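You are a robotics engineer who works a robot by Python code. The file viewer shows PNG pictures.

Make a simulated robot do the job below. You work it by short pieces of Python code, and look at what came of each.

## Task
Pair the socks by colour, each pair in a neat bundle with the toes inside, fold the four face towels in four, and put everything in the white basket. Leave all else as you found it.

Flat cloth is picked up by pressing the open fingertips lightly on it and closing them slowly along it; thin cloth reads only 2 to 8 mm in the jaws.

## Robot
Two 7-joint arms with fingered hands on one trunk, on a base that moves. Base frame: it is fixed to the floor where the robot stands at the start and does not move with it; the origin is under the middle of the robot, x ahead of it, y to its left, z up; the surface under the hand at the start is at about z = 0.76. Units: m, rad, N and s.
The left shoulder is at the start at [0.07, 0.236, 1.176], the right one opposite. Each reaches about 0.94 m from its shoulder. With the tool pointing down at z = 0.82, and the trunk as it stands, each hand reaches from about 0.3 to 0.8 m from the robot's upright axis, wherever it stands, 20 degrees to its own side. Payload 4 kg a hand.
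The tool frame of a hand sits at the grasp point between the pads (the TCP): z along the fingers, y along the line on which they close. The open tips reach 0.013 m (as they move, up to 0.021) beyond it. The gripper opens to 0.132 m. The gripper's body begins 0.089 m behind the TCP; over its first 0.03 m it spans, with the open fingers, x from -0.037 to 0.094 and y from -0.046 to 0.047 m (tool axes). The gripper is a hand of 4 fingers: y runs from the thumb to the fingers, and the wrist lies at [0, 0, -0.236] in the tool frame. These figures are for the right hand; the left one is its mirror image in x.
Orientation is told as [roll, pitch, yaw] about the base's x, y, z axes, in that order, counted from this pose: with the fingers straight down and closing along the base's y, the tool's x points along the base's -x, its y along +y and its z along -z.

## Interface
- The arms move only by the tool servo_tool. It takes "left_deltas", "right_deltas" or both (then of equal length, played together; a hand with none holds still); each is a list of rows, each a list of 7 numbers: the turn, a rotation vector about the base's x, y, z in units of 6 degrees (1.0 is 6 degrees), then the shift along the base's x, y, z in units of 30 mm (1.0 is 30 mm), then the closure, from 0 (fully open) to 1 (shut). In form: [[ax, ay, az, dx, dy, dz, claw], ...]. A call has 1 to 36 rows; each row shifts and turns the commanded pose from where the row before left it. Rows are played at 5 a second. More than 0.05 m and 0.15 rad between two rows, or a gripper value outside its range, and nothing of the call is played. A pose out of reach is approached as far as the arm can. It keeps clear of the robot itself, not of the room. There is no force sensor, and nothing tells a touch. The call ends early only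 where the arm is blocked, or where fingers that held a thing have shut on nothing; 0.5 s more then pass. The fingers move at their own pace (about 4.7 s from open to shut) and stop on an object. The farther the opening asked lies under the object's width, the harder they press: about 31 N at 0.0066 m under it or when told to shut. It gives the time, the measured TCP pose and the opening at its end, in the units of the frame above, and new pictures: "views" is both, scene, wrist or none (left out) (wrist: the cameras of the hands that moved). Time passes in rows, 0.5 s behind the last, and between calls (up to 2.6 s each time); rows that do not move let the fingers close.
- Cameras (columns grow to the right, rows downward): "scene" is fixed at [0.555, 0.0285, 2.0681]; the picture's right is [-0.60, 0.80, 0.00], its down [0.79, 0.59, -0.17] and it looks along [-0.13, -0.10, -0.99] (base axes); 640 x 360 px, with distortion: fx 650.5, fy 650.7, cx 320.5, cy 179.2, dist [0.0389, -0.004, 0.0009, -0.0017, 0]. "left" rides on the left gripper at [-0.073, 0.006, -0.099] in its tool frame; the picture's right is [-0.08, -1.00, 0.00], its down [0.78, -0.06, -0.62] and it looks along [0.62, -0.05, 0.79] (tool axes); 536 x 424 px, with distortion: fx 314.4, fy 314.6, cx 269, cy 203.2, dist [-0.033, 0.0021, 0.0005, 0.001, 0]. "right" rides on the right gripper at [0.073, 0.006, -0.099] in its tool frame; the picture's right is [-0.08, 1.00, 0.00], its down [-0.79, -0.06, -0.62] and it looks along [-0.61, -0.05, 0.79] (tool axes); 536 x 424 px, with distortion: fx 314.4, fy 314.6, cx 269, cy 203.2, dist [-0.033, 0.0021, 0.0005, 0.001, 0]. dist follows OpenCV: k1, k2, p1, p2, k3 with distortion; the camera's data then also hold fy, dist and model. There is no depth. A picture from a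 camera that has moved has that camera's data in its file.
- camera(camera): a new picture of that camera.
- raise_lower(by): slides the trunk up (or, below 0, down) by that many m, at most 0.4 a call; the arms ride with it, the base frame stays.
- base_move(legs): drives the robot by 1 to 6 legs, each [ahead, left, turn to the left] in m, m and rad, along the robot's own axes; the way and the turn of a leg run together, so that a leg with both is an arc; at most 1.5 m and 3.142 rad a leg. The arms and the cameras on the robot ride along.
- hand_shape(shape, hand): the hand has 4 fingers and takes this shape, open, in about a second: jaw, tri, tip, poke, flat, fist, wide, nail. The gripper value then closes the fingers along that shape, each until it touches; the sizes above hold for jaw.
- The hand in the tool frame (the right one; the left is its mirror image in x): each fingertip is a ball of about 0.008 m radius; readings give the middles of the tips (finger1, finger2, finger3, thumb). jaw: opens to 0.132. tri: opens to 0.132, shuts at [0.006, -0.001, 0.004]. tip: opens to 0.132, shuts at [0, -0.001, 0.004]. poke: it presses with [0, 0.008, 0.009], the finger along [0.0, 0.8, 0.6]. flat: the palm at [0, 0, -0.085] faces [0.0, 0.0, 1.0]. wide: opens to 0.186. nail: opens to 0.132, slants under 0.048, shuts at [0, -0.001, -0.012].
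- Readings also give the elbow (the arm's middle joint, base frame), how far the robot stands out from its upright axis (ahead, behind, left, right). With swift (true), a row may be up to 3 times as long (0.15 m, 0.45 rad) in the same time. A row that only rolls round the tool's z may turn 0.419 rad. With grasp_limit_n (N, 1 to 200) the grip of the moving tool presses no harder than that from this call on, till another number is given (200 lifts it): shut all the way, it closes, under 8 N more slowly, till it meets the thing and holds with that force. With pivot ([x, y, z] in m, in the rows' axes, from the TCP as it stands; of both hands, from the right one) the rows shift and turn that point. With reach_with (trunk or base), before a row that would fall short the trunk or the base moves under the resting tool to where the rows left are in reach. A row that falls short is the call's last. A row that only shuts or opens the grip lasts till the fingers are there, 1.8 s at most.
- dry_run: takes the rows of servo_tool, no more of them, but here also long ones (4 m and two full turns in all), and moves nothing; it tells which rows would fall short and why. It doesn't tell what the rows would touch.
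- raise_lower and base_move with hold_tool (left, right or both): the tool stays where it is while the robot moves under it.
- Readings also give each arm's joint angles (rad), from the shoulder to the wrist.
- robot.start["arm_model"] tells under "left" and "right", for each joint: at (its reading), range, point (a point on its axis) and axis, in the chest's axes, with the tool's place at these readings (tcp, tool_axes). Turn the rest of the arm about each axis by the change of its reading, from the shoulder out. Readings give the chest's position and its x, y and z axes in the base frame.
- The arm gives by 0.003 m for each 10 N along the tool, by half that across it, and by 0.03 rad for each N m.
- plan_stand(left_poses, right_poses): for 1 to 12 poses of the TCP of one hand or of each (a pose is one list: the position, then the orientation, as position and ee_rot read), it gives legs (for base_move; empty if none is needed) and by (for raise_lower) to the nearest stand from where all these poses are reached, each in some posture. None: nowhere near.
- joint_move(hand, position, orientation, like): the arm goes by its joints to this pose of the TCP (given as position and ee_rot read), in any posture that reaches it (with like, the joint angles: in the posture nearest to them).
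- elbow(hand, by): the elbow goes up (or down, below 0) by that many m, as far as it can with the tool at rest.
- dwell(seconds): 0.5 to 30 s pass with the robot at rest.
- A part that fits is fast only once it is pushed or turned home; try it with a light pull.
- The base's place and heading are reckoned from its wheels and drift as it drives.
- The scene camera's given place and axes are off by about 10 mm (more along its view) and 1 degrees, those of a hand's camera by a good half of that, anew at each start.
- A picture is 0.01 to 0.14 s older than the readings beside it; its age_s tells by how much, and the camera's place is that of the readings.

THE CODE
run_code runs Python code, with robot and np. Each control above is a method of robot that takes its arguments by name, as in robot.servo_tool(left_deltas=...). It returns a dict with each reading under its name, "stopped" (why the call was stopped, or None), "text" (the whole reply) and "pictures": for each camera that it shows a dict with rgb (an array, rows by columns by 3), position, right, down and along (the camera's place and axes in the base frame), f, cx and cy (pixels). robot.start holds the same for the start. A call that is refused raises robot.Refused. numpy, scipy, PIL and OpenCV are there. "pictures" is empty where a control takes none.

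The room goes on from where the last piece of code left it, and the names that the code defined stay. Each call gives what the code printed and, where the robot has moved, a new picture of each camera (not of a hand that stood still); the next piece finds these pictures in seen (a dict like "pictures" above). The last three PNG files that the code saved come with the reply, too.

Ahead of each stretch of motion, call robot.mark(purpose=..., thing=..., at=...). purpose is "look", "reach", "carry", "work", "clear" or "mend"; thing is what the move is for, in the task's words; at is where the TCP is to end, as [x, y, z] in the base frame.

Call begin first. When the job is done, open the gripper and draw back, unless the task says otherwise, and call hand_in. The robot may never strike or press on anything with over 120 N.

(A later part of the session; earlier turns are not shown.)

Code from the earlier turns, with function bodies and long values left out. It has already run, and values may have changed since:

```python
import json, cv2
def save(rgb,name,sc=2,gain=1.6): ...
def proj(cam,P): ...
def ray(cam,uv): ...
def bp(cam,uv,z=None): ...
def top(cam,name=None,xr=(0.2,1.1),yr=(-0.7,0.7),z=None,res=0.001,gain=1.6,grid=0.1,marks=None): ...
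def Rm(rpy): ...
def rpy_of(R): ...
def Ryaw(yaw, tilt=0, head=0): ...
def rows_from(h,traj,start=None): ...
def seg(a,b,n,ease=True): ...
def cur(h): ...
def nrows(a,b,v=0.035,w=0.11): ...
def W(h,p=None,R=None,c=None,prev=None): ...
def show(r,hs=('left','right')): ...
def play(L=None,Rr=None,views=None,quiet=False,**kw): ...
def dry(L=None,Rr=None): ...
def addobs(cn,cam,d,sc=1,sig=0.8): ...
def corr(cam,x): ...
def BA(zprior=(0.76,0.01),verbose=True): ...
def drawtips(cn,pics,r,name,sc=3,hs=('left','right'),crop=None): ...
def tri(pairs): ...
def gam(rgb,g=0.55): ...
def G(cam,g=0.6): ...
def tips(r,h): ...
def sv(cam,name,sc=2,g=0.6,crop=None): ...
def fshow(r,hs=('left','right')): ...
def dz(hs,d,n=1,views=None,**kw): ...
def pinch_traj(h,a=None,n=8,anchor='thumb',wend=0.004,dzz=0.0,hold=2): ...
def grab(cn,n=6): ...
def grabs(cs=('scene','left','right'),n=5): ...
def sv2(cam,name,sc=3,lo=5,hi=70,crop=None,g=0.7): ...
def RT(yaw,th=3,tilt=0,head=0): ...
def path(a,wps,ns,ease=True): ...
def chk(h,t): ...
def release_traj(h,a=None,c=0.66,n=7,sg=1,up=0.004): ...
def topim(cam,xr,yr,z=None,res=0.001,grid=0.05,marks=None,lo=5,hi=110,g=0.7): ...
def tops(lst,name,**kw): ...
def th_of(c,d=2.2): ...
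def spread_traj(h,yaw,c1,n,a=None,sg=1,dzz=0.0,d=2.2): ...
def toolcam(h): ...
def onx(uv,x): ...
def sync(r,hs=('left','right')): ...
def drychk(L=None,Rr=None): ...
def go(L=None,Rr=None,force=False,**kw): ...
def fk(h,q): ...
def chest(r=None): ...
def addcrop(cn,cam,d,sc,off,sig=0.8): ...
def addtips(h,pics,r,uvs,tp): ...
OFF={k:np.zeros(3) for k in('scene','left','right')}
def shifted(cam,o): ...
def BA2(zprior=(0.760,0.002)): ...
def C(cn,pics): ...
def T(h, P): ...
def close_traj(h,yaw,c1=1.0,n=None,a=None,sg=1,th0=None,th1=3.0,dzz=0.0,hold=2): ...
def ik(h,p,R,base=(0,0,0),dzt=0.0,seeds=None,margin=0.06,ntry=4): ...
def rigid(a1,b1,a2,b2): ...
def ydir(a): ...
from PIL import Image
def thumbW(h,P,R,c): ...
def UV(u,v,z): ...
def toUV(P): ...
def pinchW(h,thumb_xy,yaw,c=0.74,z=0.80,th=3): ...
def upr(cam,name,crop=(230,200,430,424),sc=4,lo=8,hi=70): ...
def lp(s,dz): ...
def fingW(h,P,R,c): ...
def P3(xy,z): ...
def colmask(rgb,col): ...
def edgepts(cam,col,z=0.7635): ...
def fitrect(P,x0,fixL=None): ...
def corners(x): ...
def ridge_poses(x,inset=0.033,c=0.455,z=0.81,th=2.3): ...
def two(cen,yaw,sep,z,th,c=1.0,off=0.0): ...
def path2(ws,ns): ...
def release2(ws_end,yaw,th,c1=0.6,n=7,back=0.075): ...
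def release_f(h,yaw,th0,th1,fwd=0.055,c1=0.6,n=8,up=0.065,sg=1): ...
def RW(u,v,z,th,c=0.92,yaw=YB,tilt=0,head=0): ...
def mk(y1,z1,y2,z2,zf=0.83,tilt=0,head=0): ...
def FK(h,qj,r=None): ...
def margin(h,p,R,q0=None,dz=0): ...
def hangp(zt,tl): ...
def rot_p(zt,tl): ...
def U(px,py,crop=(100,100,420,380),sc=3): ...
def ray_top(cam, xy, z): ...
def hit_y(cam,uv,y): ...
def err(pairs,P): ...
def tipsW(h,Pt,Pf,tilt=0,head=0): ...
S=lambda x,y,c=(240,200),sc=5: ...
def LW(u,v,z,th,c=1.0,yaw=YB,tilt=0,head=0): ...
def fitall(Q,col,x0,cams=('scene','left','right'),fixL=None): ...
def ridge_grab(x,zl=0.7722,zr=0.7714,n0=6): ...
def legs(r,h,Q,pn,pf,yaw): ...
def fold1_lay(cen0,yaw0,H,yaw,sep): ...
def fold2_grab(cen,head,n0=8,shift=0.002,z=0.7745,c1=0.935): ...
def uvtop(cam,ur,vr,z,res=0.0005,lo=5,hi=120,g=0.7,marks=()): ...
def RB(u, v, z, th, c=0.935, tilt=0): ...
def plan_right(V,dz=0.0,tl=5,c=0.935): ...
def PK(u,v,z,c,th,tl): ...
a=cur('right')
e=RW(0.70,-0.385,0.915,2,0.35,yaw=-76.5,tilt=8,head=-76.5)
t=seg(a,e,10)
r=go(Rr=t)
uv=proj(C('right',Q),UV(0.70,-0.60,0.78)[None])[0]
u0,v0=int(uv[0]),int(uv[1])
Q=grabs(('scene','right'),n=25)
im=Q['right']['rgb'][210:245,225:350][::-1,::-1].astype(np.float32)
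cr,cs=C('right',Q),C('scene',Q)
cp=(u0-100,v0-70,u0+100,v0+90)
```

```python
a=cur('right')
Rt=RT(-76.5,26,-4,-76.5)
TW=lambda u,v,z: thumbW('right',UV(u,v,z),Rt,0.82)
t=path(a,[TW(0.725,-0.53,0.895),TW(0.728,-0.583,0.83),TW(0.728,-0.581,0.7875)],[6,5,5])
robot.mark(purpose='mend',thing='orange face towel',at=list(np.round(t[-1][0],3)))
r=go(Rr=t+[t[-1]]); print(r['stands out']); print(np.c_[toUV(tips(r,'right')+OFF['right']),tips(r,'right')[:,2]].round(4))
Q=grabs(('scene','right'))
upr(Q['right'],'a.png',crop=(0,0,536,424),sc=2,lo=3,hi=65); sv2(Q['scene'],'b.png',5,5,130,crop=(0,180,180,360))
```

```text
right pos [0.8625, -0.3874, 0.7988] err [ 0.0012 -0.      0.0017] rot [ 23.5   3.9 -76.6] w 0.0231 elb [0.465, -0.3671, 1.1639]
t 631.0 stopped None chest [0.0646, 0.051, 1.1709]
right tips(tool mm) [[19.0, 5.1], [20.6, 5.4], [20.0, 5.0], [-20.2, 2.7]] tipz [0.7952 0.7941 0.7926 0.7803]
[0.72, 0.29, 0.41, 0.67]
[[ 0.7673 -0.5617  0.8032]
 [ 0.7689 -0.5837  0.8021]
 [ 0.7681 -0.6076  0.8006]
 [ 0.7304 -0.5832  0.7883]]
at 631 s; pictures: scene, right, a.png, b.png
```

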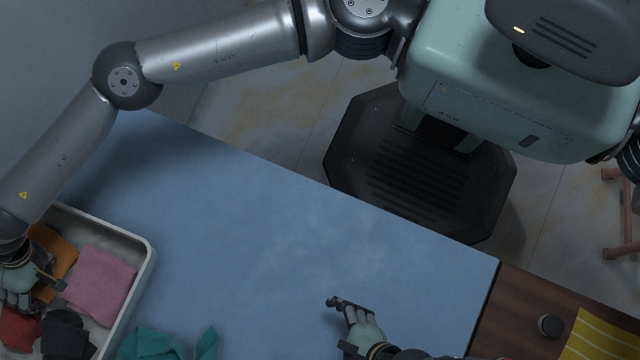

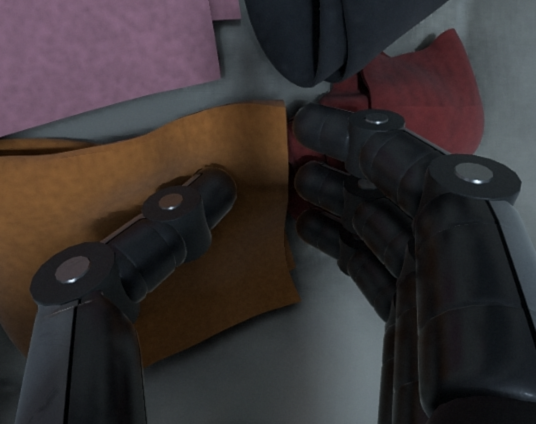

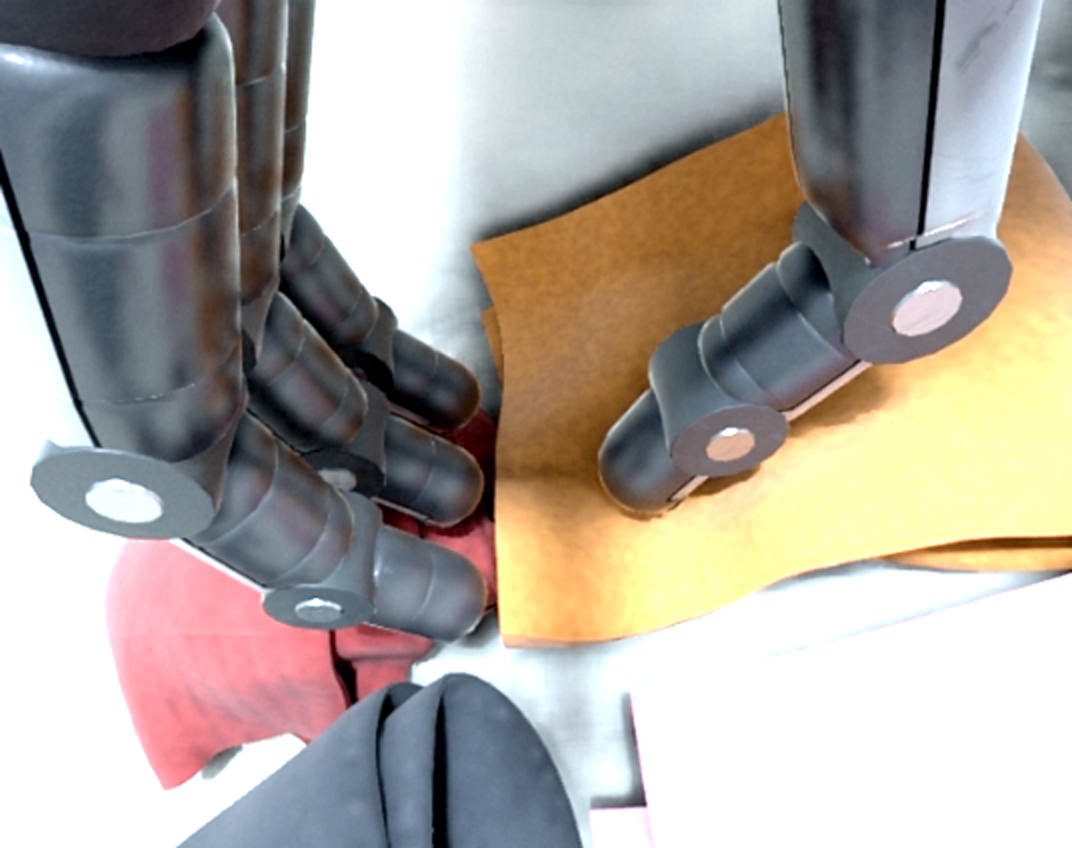

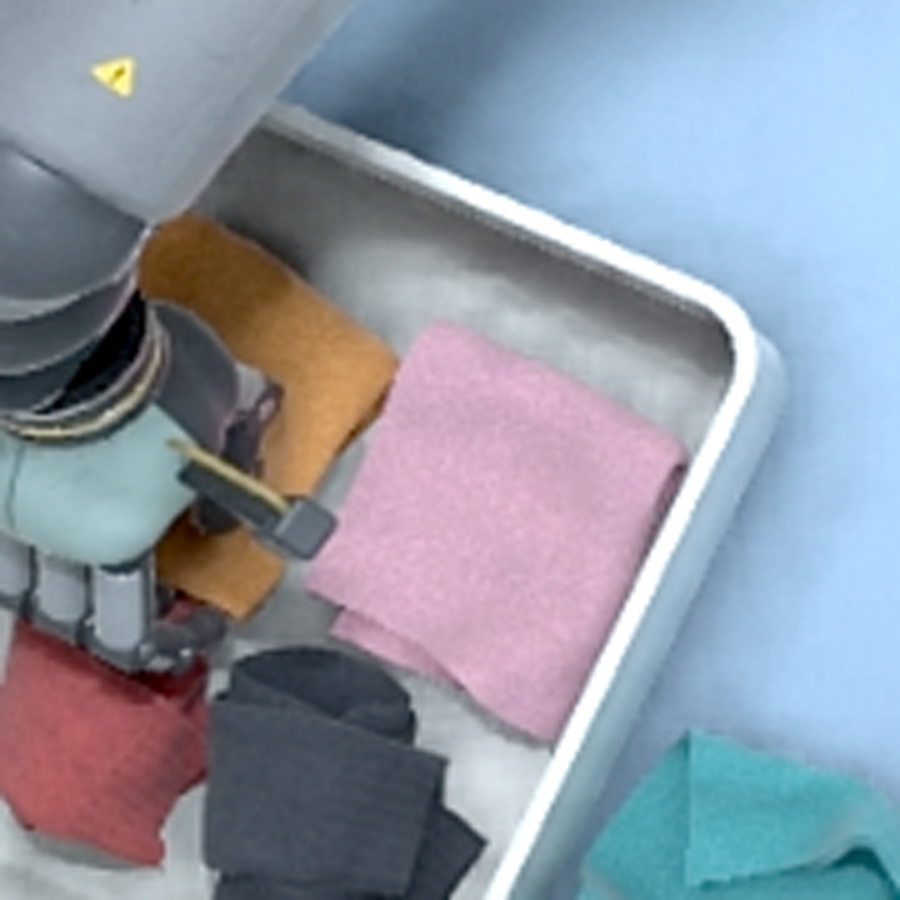

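```python
a=cur('right')
t=path(a,[TW(0.728,-0.567,0.7865)],[5])
t+=path(t[-1],[TW(0.727,-0.562,0.83),TW(0.715,-0.51,0.895),RW(0.70,-0.385,0.915,2,0.45,yaw=-76.5,tilt=8,head=-76.5)],[3,4,6])
r=go(Rr=t)
Q=grabs(('scene','right'),n=15)
upr(Q['right'],'a.png',crop=(215,205,355,300),sc=9,lo=0,hi=110)
Image.fromarray(uvtop(C('scene',Q),(0.58,0.88),(-0.72,-0.40),0.78,res=0.0004)).save('b.png')
```

```text
right pos [0.7711, -0.2051, 0.914] err [0.0008 0.0004 0.001 ] rot [ -0.2  -7.8 -76.5] w 0.0687 elb [0.497, -0.2769, 1.2701]
t 635.2 stopped None chest [0.0649, 0.0512, 1.1709]
right tips(tool mm) [[43.1, 6.0], [42.5, 5.7], [43.2, 6.3], [-43.8, 4.2]] tipz [0.8968 0.9001 0.9026 0.9021]
at 635 s; pictures: scene, right, a.png, b.png
```

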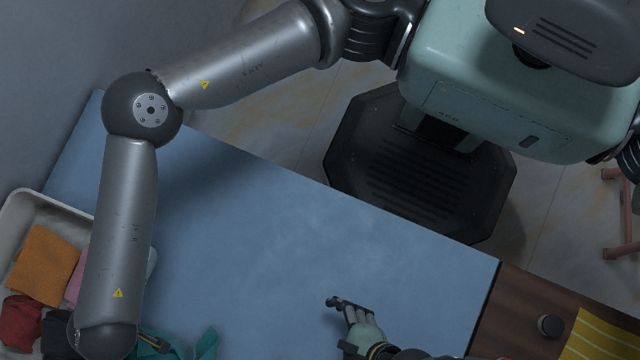

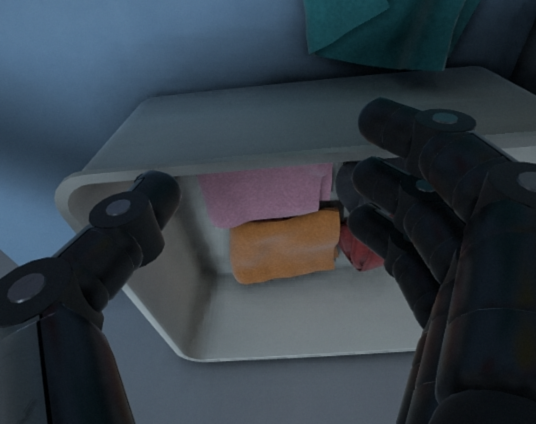

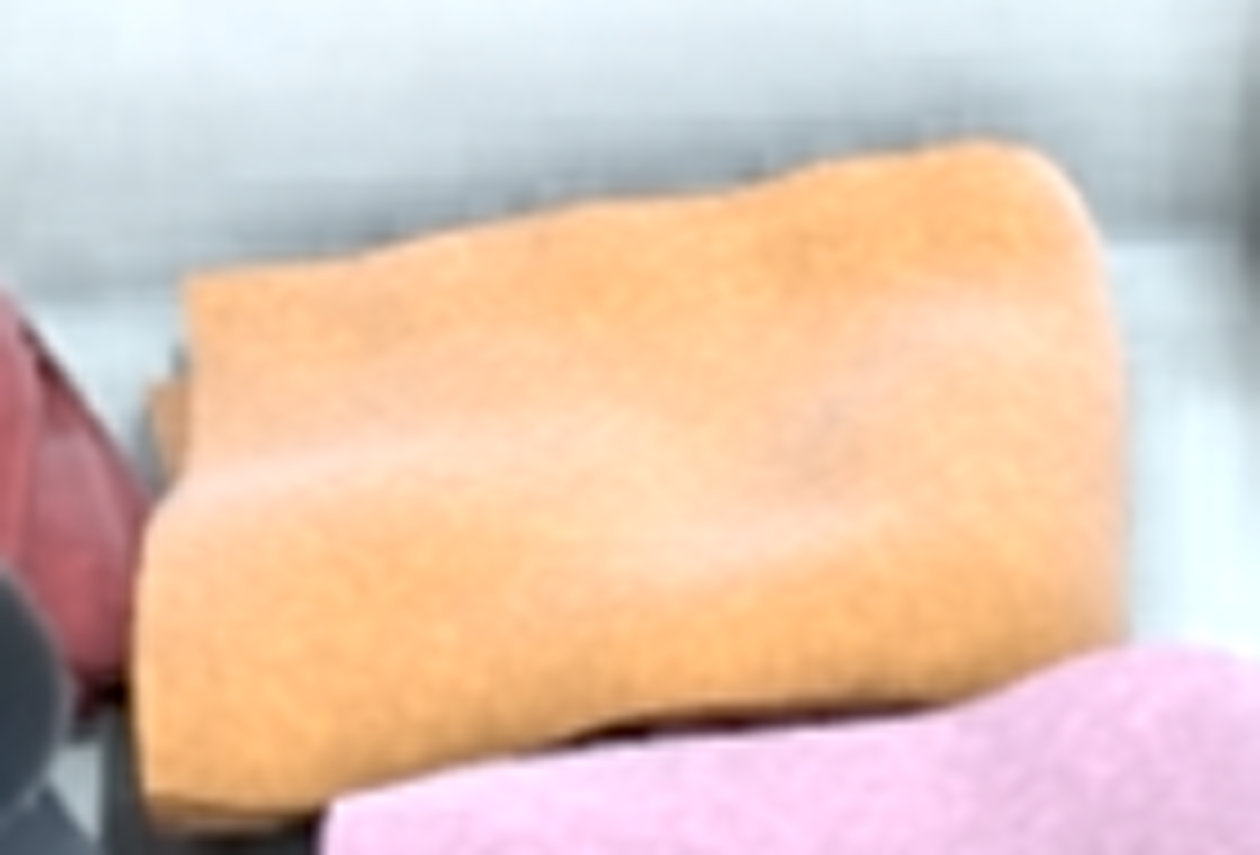

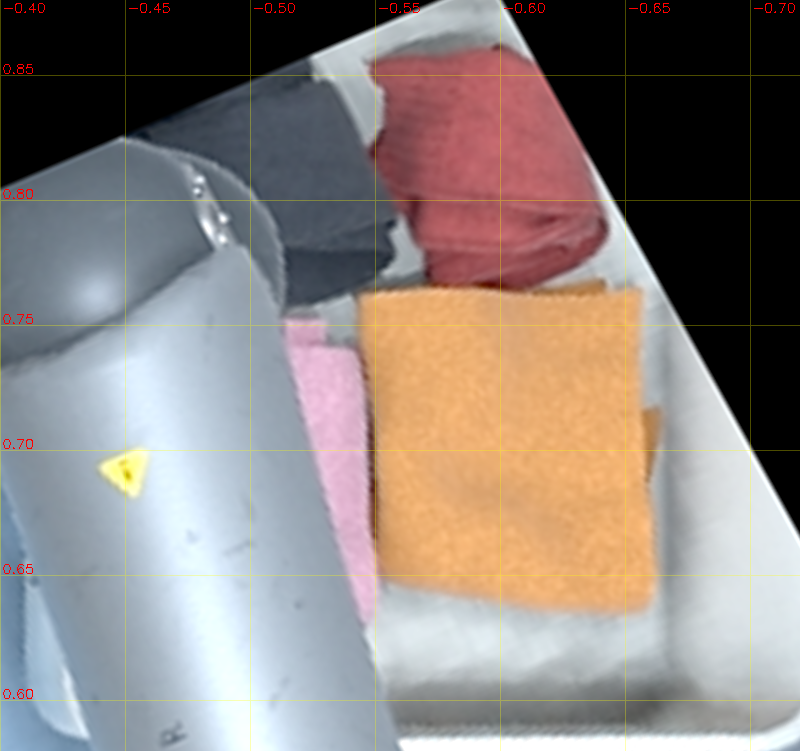

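```python
for th in (14,18,22):
  for tl in (4,8,12):
    R_=RT(-76.5,th,tl,-76.5); w=thumbW('right',UV(0.744,-0.628,0.7795),R_,0.93)
    tp=[w[0]+OFF['right']+R_@np.array(p) for p in ([0.023,0.013,0.005],[-0.023,0.013,0.005])]
    print(th,tl,margin('right',w[0],w[1])[0],[(toUV(p).round(3),round(p[2]+0.002,4)) for p in tp])
```

```text
14 4 -12853250878268.176 [(array([ 0.772, -0.606]), np.float64(0.7816)), (array([ 0.772, -0.652]), np.float64(0.7848))]
14 8 -0.16 [(array([ 0.772, -0.606]), np.float64(0.78)), (array([ 0.772, -0.652]), np.float64(0.7864))]
14 12 -0.012 [(array([ 0.772, -0.606]), np.float64(0.7784)), (array([ 0.772, -0.651]), np.float64(0.7879))]
18 4 0.041 [(array([ 0.771, -0.606]), np.float64(0.7835)), (array([ 0.771, -0.652]), np.float64(0.7867))]
18 8 0.224 [(array([ 0.771, -0.606]), np.float64(0.7819)), (array([ 0.771, -0.652]), np.float64(0.7883))]
18 12 0.378 [(array([ 0.771, -0.606]), np.float64(0.7802)), (array([ 0.771, -0.651]), np.float64(0.7898))]
22 4 0.357 [(array([ 0.771, -0.606]), np.float64(0.7854)), (array([ 0.771, -0.652]), np.float64(0.7886))]
22 8 0.48 [(array([ 0.771, -0.606]), np.float64(0.7837)), (array([ 0.771, -0.651]), np.float64(0.7901))]
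22 12 0.581 [(array([ 0.771, -0.605]), np.float64(0.782)), (array([ 0.771, -0.65 ]), np.float64(0.7916))]
at 635 s; pictures: none, as the robot has not moved
```

```python
a=cur('right')
Rt=RT(-76.5,19,4,-76.5)
TW=lambda u,v,z: thumbW('right',UV(u,v,z),Rt,0.93)
t=path(a,[TW(0.70,-0.54,0.895),TW(0.703,-0.612,0.83),TW(0.702,-0.615,0.7868)],[6,5,5])
t+=path(t[-1],[TW(0.681,-0.617,0.7868)],[5])
t+=path(t[-1],[TW(0.69,-0.62,0.808),TW(0.722,-0.628,0.808)],[3,3])
robot.mark(purpose='mend',thing='orange face towel',at=list(np.round(t[-1][0],3)))
r=go(Rr=t); print(r['stands out']); print(np.c_[toUV(tips(r,'right')+OFF['right']),tips(r,'right')[:,2]].round(4))
Q=grabs(('scene','right'))
upr(Q['right'],'a.png',crop=(0,0,536,424),sc=2,lo=3,hi=65)
Image.fromarray(np.hstack([uvtop(C(c,Q),(0.58,0.82),(-0.70,-0.50),0.78,res=0.0003,hi=h_) for c,h_ in (('right',70),('scene',100))])).save('b.png')
```

```text
right pos [0.8617, -0.434, 0.8135] err [0.0009 0.0004 0.0006] rot [ 16.5  -4.3 -76.6] w 0.0095 elb [0.4938, -0.32, 1.1579]
t 641.8 stopped None chest [0.065, 0.0508, 1.1705]
right tips(tool mm) [[12.7, 4.6], [13.0, 4.5], [13.8, 4.9], [-14.7, 4.3]] tipz [0.803  0.8048 0.8064 0.7972]
[0.71, 0.29, 0.41, 0.69]
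[[ 0.7497 -0.6066  0.811 ]
 [ 0.7499 -0.6285  0.8128]
 [ 0.7508 -0.6519  0.8144]
 [ 0.7233 -0.6294  0.8052]]
at 642 s; pictures: scene, right, a.png, b.png
```

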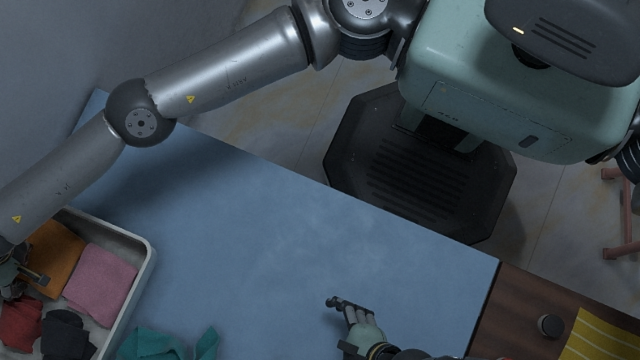

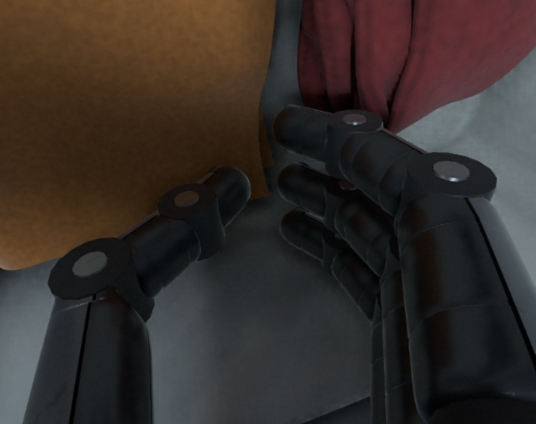

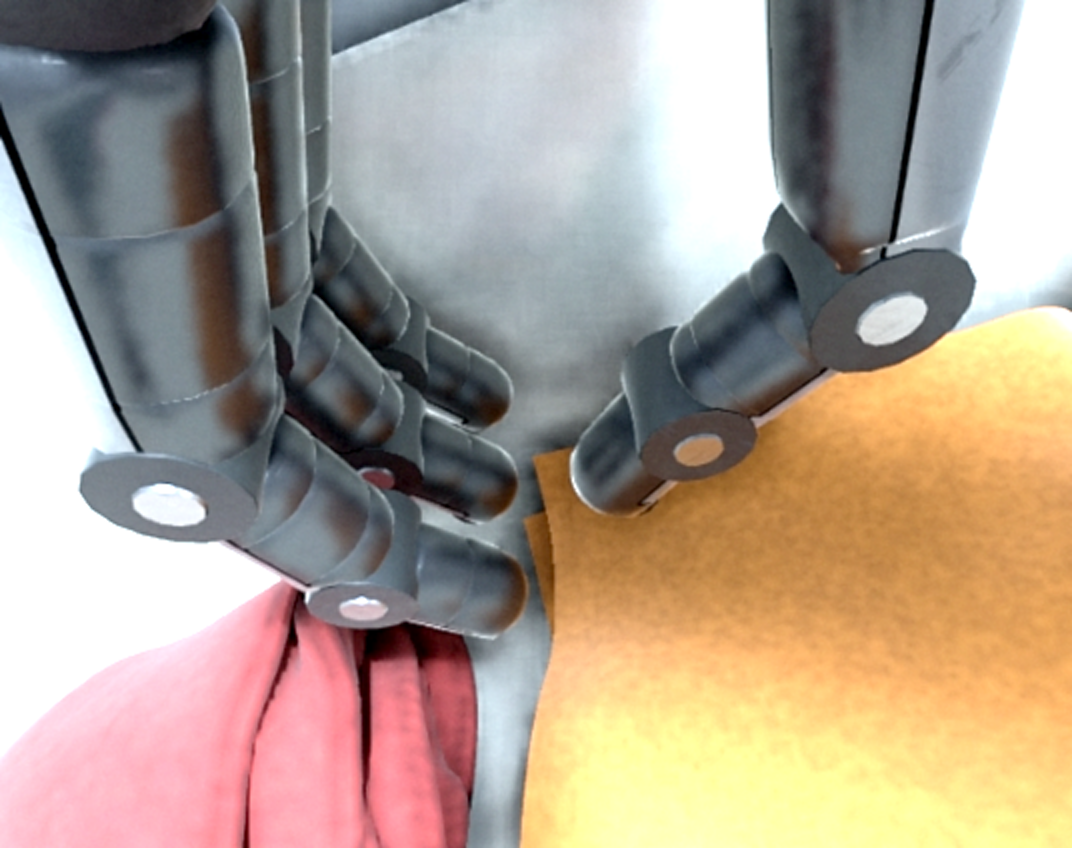

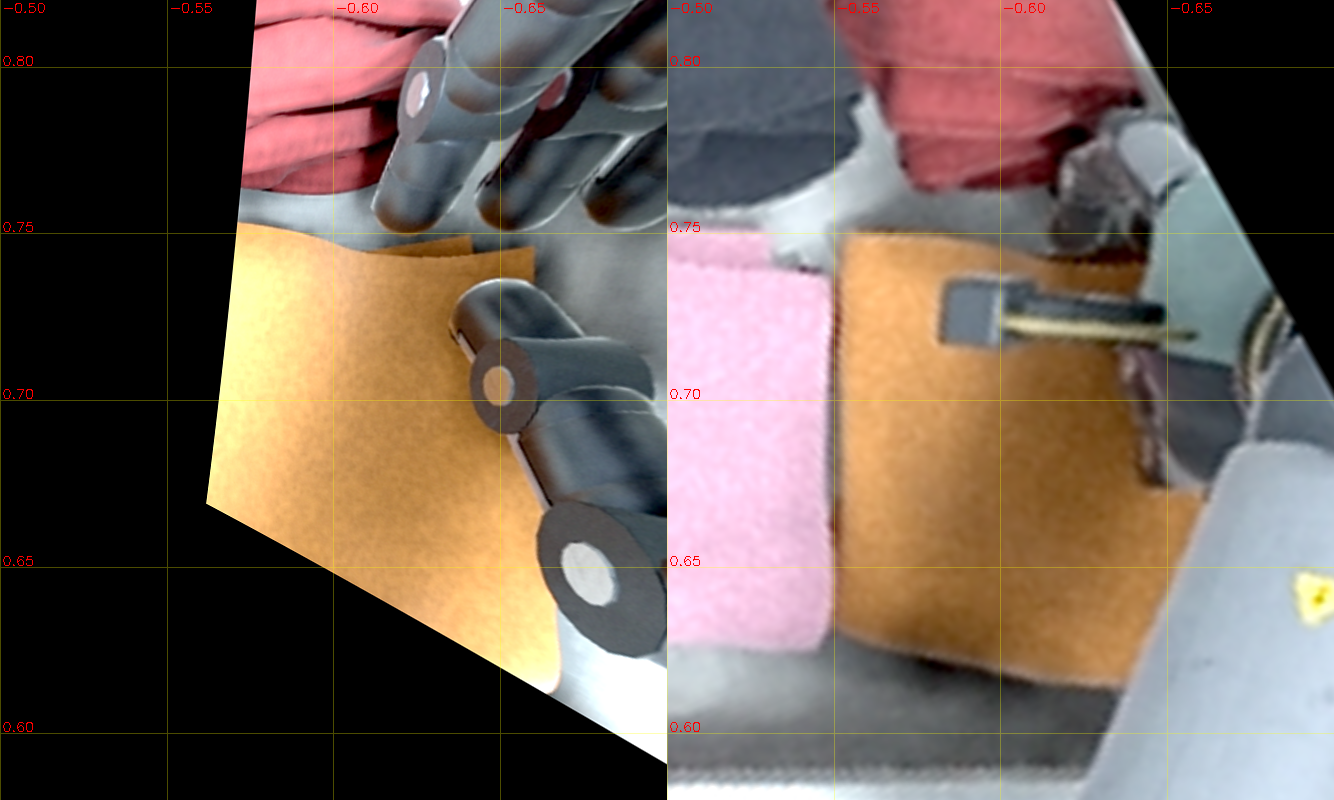

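```python
a=cur('right')
Rt=RT(-76.5,19,3,-76.5)
t=path(a,[TW(0.729,-0.630,0.7795)],[4]); t+=[t[-1]]
t+=path(t[-1],[TW(0.712,-0.630,0.7797),TW(0.698,-0.630,0.7825)],[4,4])
r=go(Rr=t); print(r['stands out']); print(np.c_[toUV(tips(r,'right')+OFF['right']),tips(r,'right')[:,2]].round(4))
Q=grabs(('scene','right'))
upr(Q['right'],'a.png',crop=(0,0,536,424),sc=2,lo=3,hi=65)
Image.fromarray(np.hstack([uvtop(C(c,Q),(0.58,0.82),(-0.70,-0.50),0.78,res=0.0003,hi=h_) for c,h_ in (('right',70),('scene',100))])).save('b.png')
```

```text
right pos [0.8399, -0.4406, 0.7898] err [0.002  0.0015 0.0024] rot [ 16.6  -3.3 -76.5] w 0.0099 elb [0.4751, -0.352, 1.153]
t 644.8 stopped None chest [0.0646, 0.0511, 1.1705]
right tips(tool mm) [[12.7, 4.6], [13.0, 4.5], [13.8, 4.9], [-17.6, 3.3]] tipz [0.7797 0.7812 0.7824 0.7736]
[0.69, 0.29, 0.41, 0.69]
[[ 0.7269 -0.6078  0.7877]
 [ 0.7272 -0.6298  0.7892]
 [ 0.7281 -0.6532  0.7904]
 [ 0.6975 -0.6304  0.7816]]
at 645 s; pictures: scene, right, a.png, b.png
```

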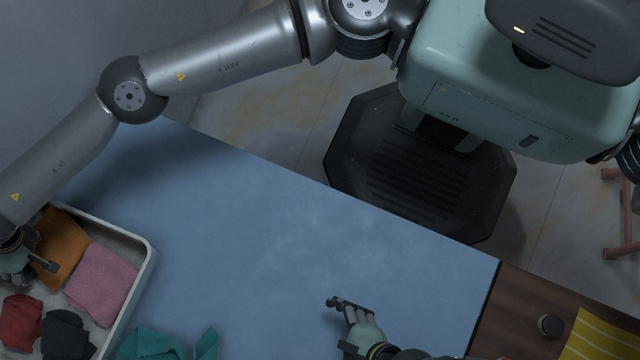

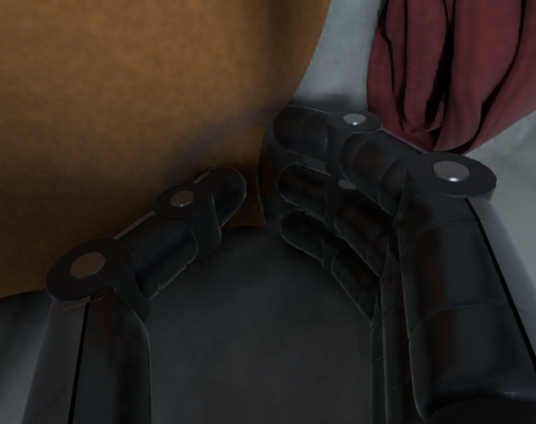

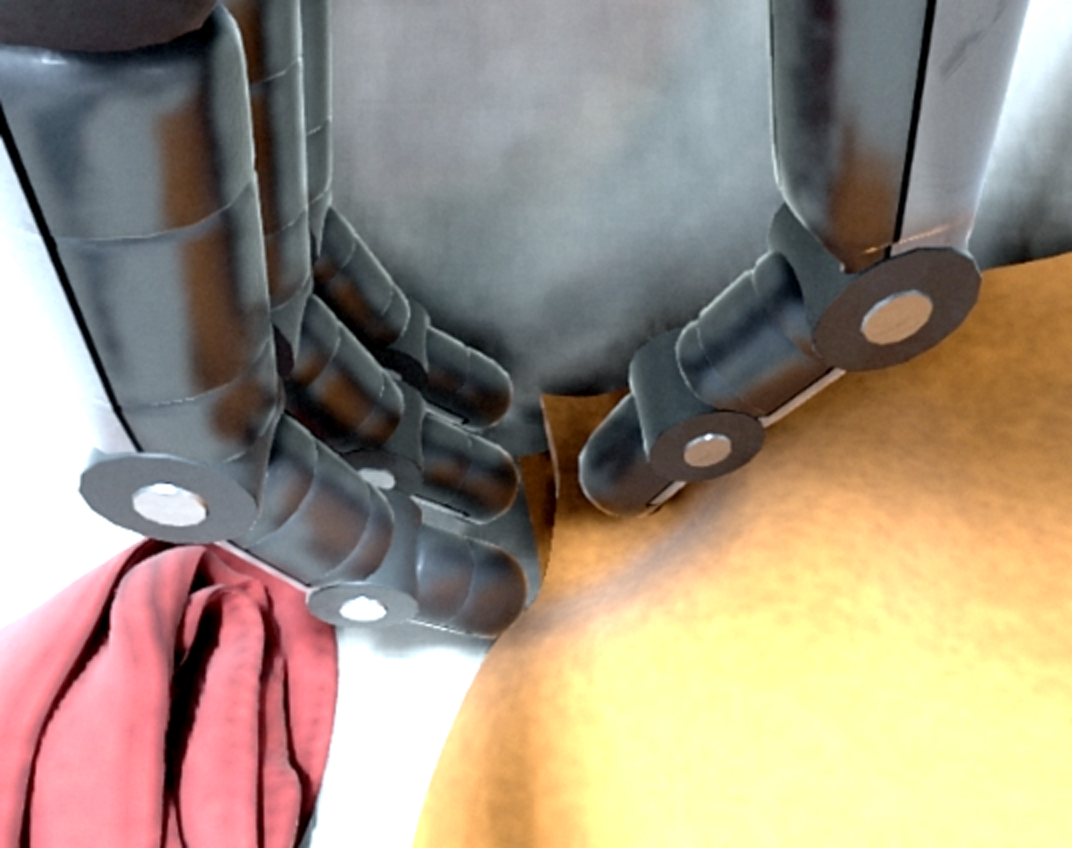

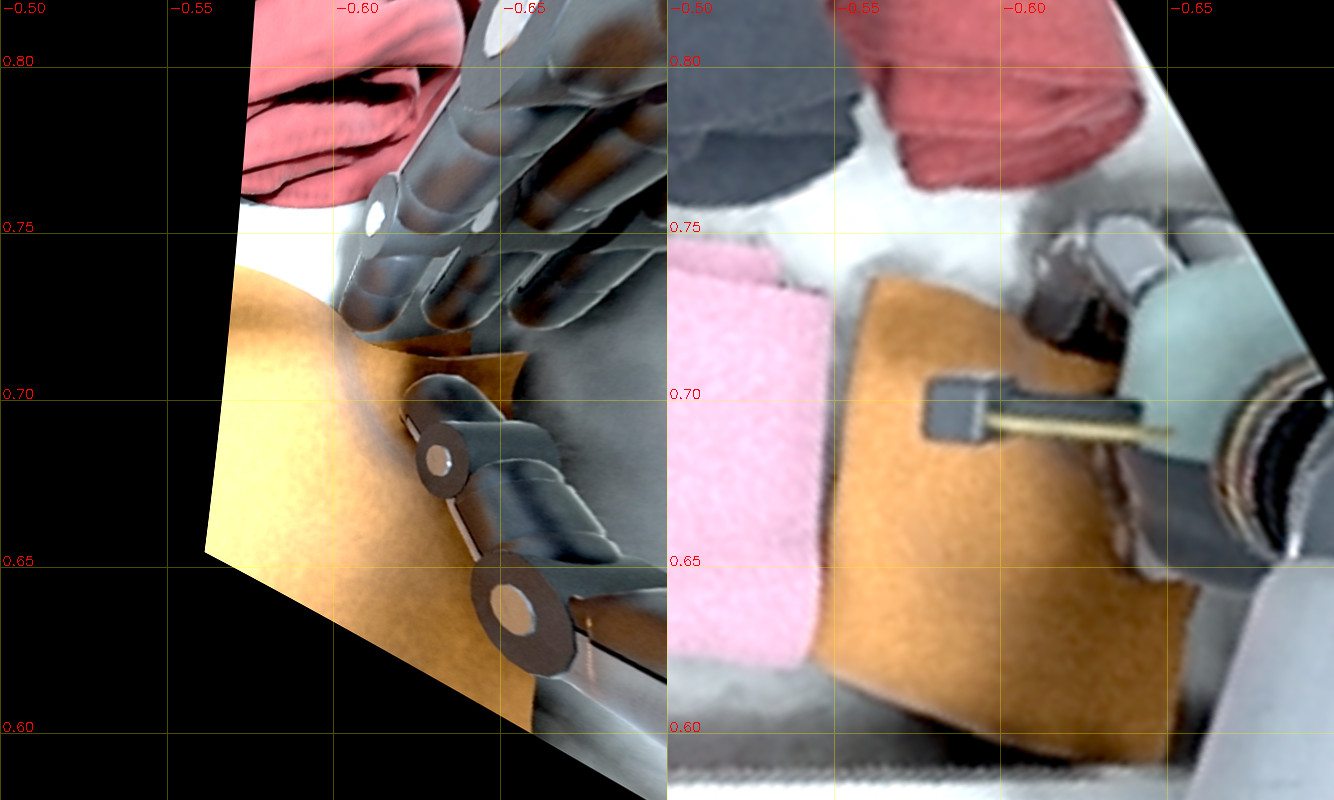

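```python
a=cur('right')
t=path(a,[TW(0.70,-0.625,0.825),TW(0.70,-0.56,0.895),RW(0.70,-0.46,0.915,4,0.5,yaw=-76.5,tilt=0,head=-76.5)],[3,5,6])
r=go(Rr=t)
Q=grabs(('scene','right'),n=15)
uv=proj(C('right',Q),UV(0.67,-0.60,0.78)[None])[0]; print(uv); u0,v0=int(uv[0]),int(uv[1])
upr(Q['right'],'a.png',crop=(u0-110,v0-80,u0+110,v0+90),sc=5,lo=3,hi=85)
Image.fromarray(np.hstack([uvtop(C(c,Q),(0.56,0.82),(-0.70,-0.50),0.78,res=0.0003,hi=h_) for c,h_ in (('right',80),('scene',100))])).save('b.png')
```

```text
right pos [0.7896, -0.2771, 0.9141] err [0.0018 0.0013 0.0011] rot [  1.5  -0.2 -76.7] w 0.0653 elb [0.4901, -0.309, 1.2481]
t 648.7 stopped None chest [0.0651, 0.0513, 1.1709]
right tips(tool mm) [[40.9, 4.6], [41.0, 5.7], [40.4, 4.5], [-41.7, 3.9]] tipz [0.9025 0.9015 0.9027 0.9011]
[240.94436766 230.88243713]
at 649 s; pictures: scene, right, a.png, b.png
```

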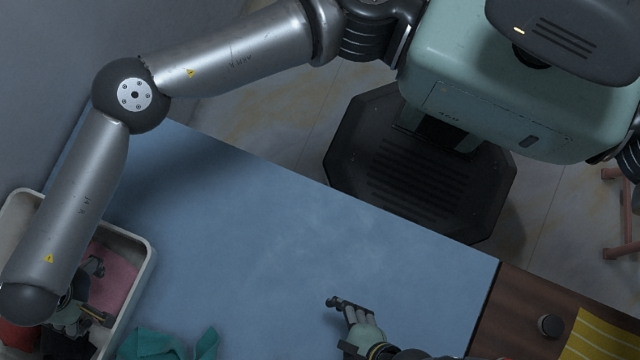

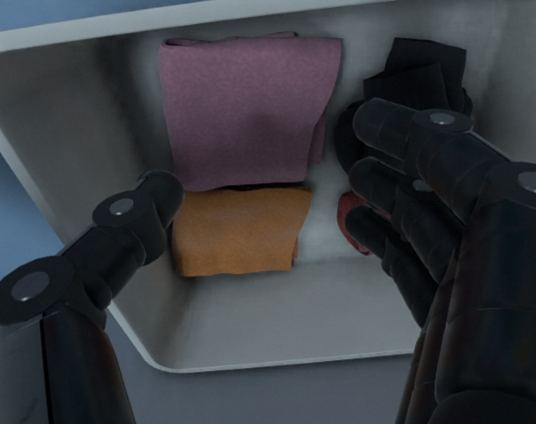

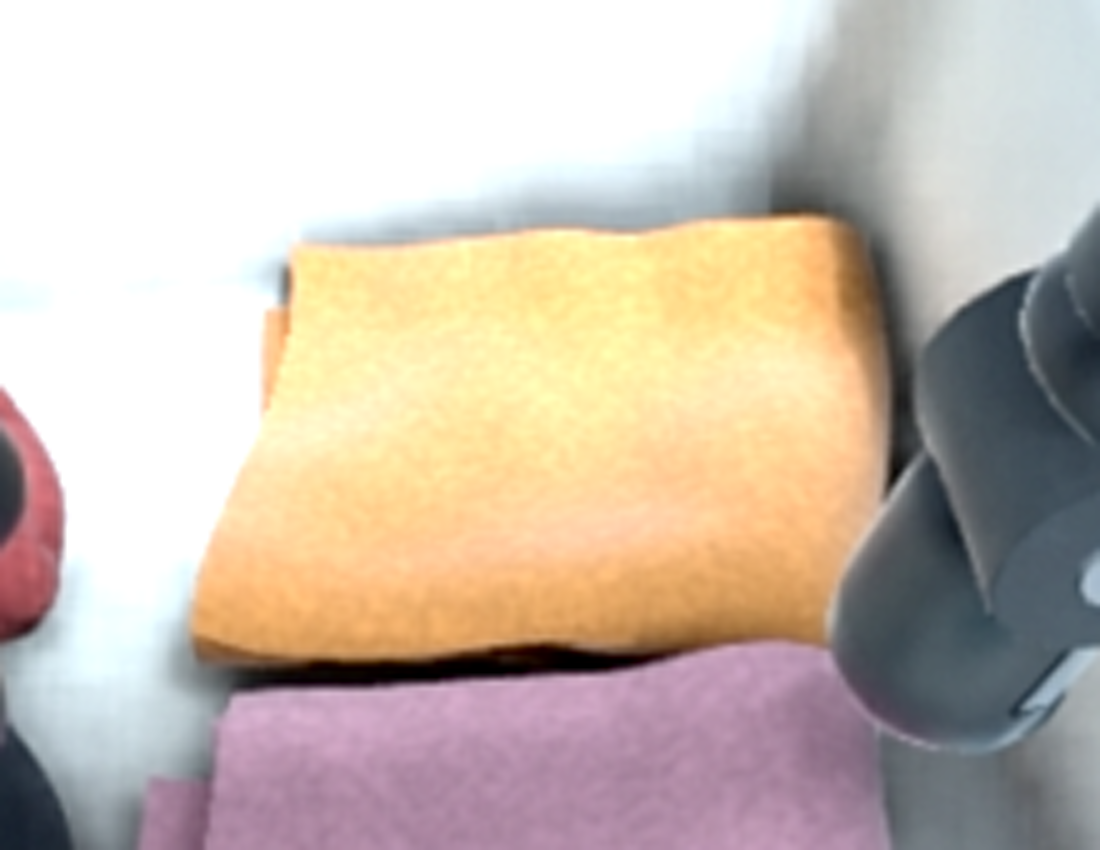

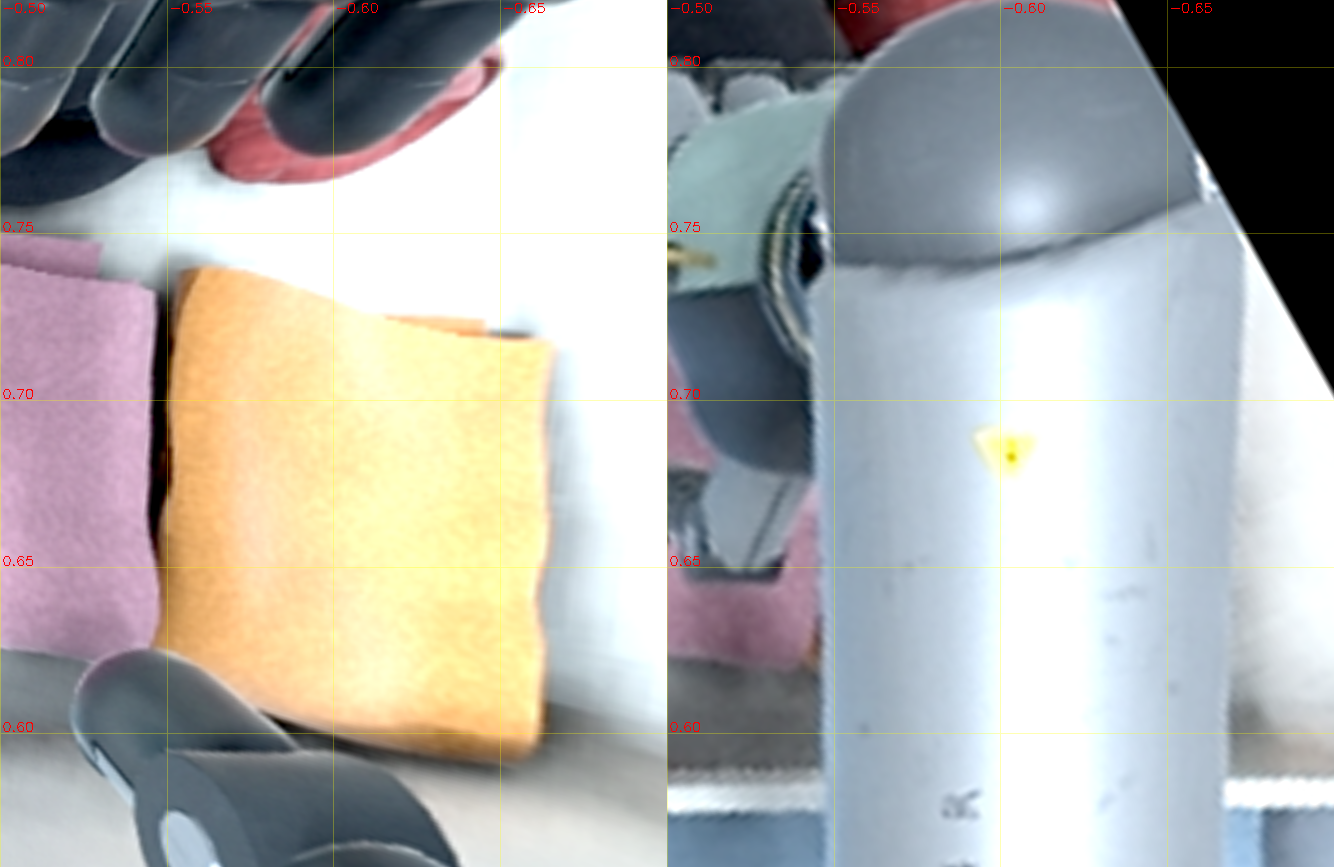

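```python
a=cur('right')
for th,tl in ((4,2),(5,3),(6,4),(7,5)):
    g=RB(0.675,-0.620,0.7895,th,0.60,tl)
    t=path(a,[RB(0.682,-0.58,0.89,8,0.58,tl),RB(0.678,-0.618,0.83,th+1,0.6,tl),g],[5,4,5])
    if drychk(None,t): break
print(th,tl)
robot.mark(purpose='mend',thing='orange face towel',at=list(np.round(g[0],3)))
r=go(Rr=t+[g]); print(r['stands out']); print(np.c_[toUV(tips(r,'right')+OFF['right']),tips(r,'right')[:,2]].round(4))
Q=grabs(('scene','right'))
upr(Q['right'],'a.png',crop=(0,0,536,424),sc=2,lo=3,hi=60)
```

```text
DRY: right hand would fall short: row 9, 14 (row 9: joint 3 at its end (1 is at the shoulder); short by 0.006 m and 0.0 rad; another posture of the arm reaches the last pose; with reach_with the robot looks for a place from which the rows are in reach)
right fingertips at the last pose, as now bent (base frame): [[0.837, -0.408, 0.783], [0.842, -0.43, 0.783], [0.847, -0.453, 0.785], [0.761, -0.45, 0.783]]
5 3
right pos [0.8028, -0.439, 0.7901] err [0.002  0.0008 0.0026] rot [  2.4  -3.1 -76.5] w 0.0527 elb [0.5071, -0.2871, 1.135]
t 652.3 stopped None chest [0.0644, 0.0517, 1.1712]
right tips(tool mm) [[35.0, 5.0], [35.1, 4.6], [34.4, 5.4], [-35.2, 3.1]] tipz [0.7773 0.779  0.7794 0.7775]
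[0.67, 0.29, 0.41, 0.68]
[[ 0.7129 -0.5974  0.7853]
 [ 0.713  -0.6201  0.787 ]
 [ 0.7123 -0.6432  0.7874]
 [ 0.6427 -0.6201  0.7855]]
at 652 s; pictures: scene, right, a.png
```

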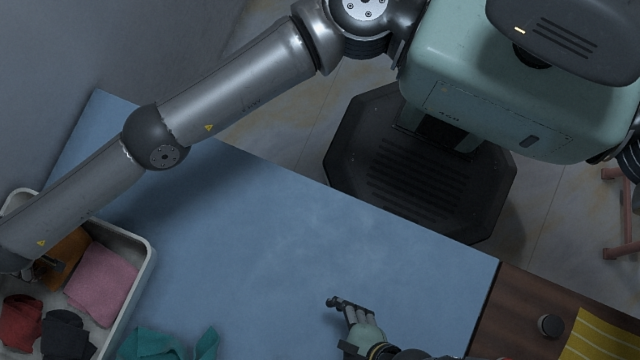

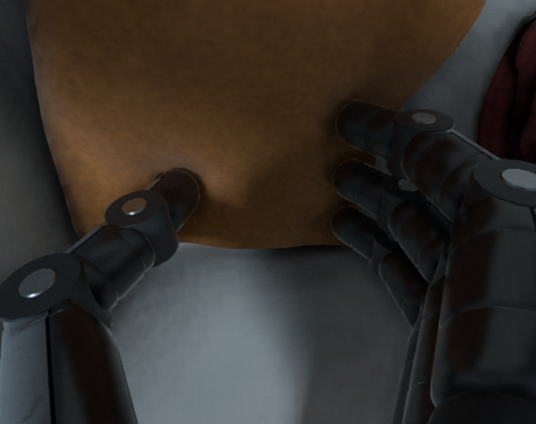

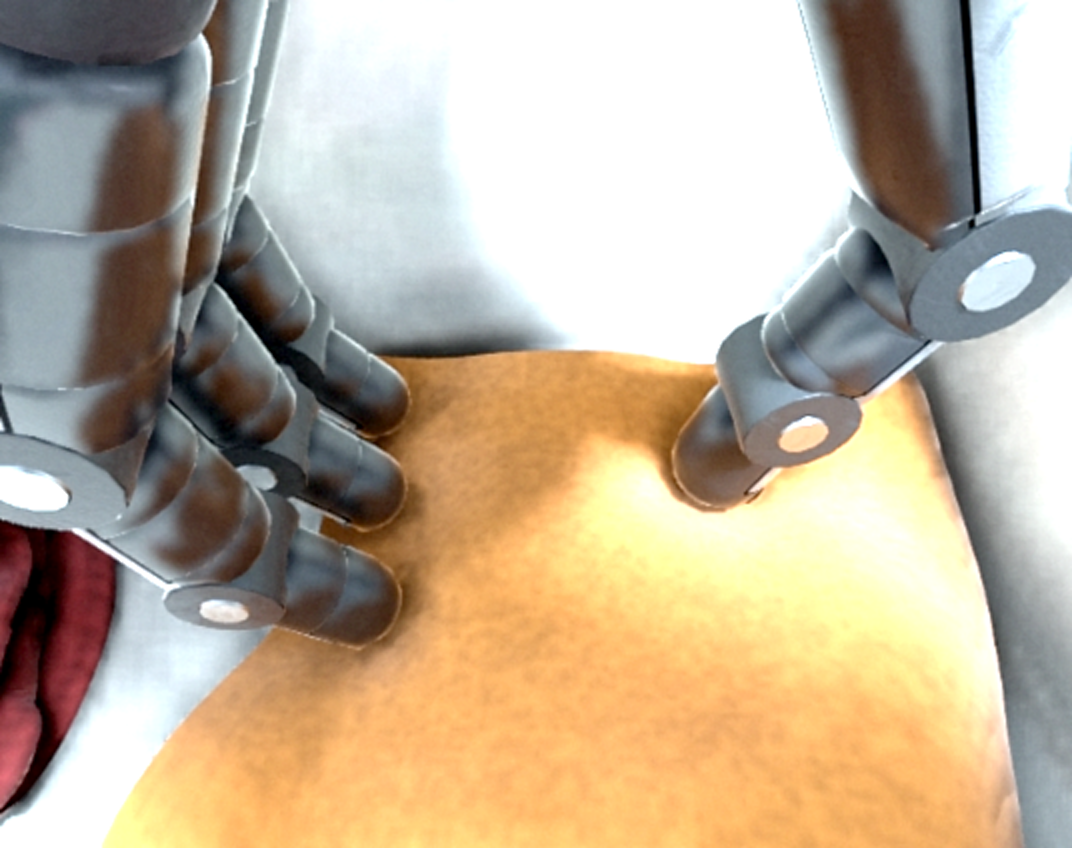

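```python
a=cur('right')
for th in (2,3,4):
    w1=RB(0.671,-0.620,0.7885,th+0.5,0.70,3); e=RB(0.665,-0.620,0.790,th,0.94,3)
    t=path(a,[w1,e],[4,8],ease=False)+[e,e]
    if drychk(None,t): break
r=go(Rr=t); print(th,r['stands out'])
Q=grabs(('scene','right'))
upr(Q['right'],'a.png',crop=(0,0,536,424),sc=2,lo=3,hi=60); sv2(Q['scene'],'b.png',5,5,130,crop=(0,180,180,360))
```

```text
right pos [0.7942, -0.4384, 0.79] err [0.0031 0.0038 0.002 ] rot [  1.4  -3.2 -76.6] w 0.0184 elb [0.5071, -0.2848, 1.133]
t 655.4 stopped None chest [0.065, 0.0515, 1.1706]
right tips(tool mm) [[16.1, 5.0], [18.5, 4.8], [14.8, 4.2], [-13.9, 1.1]] tipz [0.7761 0.7777 0.7794 0.7806]
2 [0.66, 0.29, 0.41, 0.68]
at 655 s; pictures: scene, right, a.png, b.png
```

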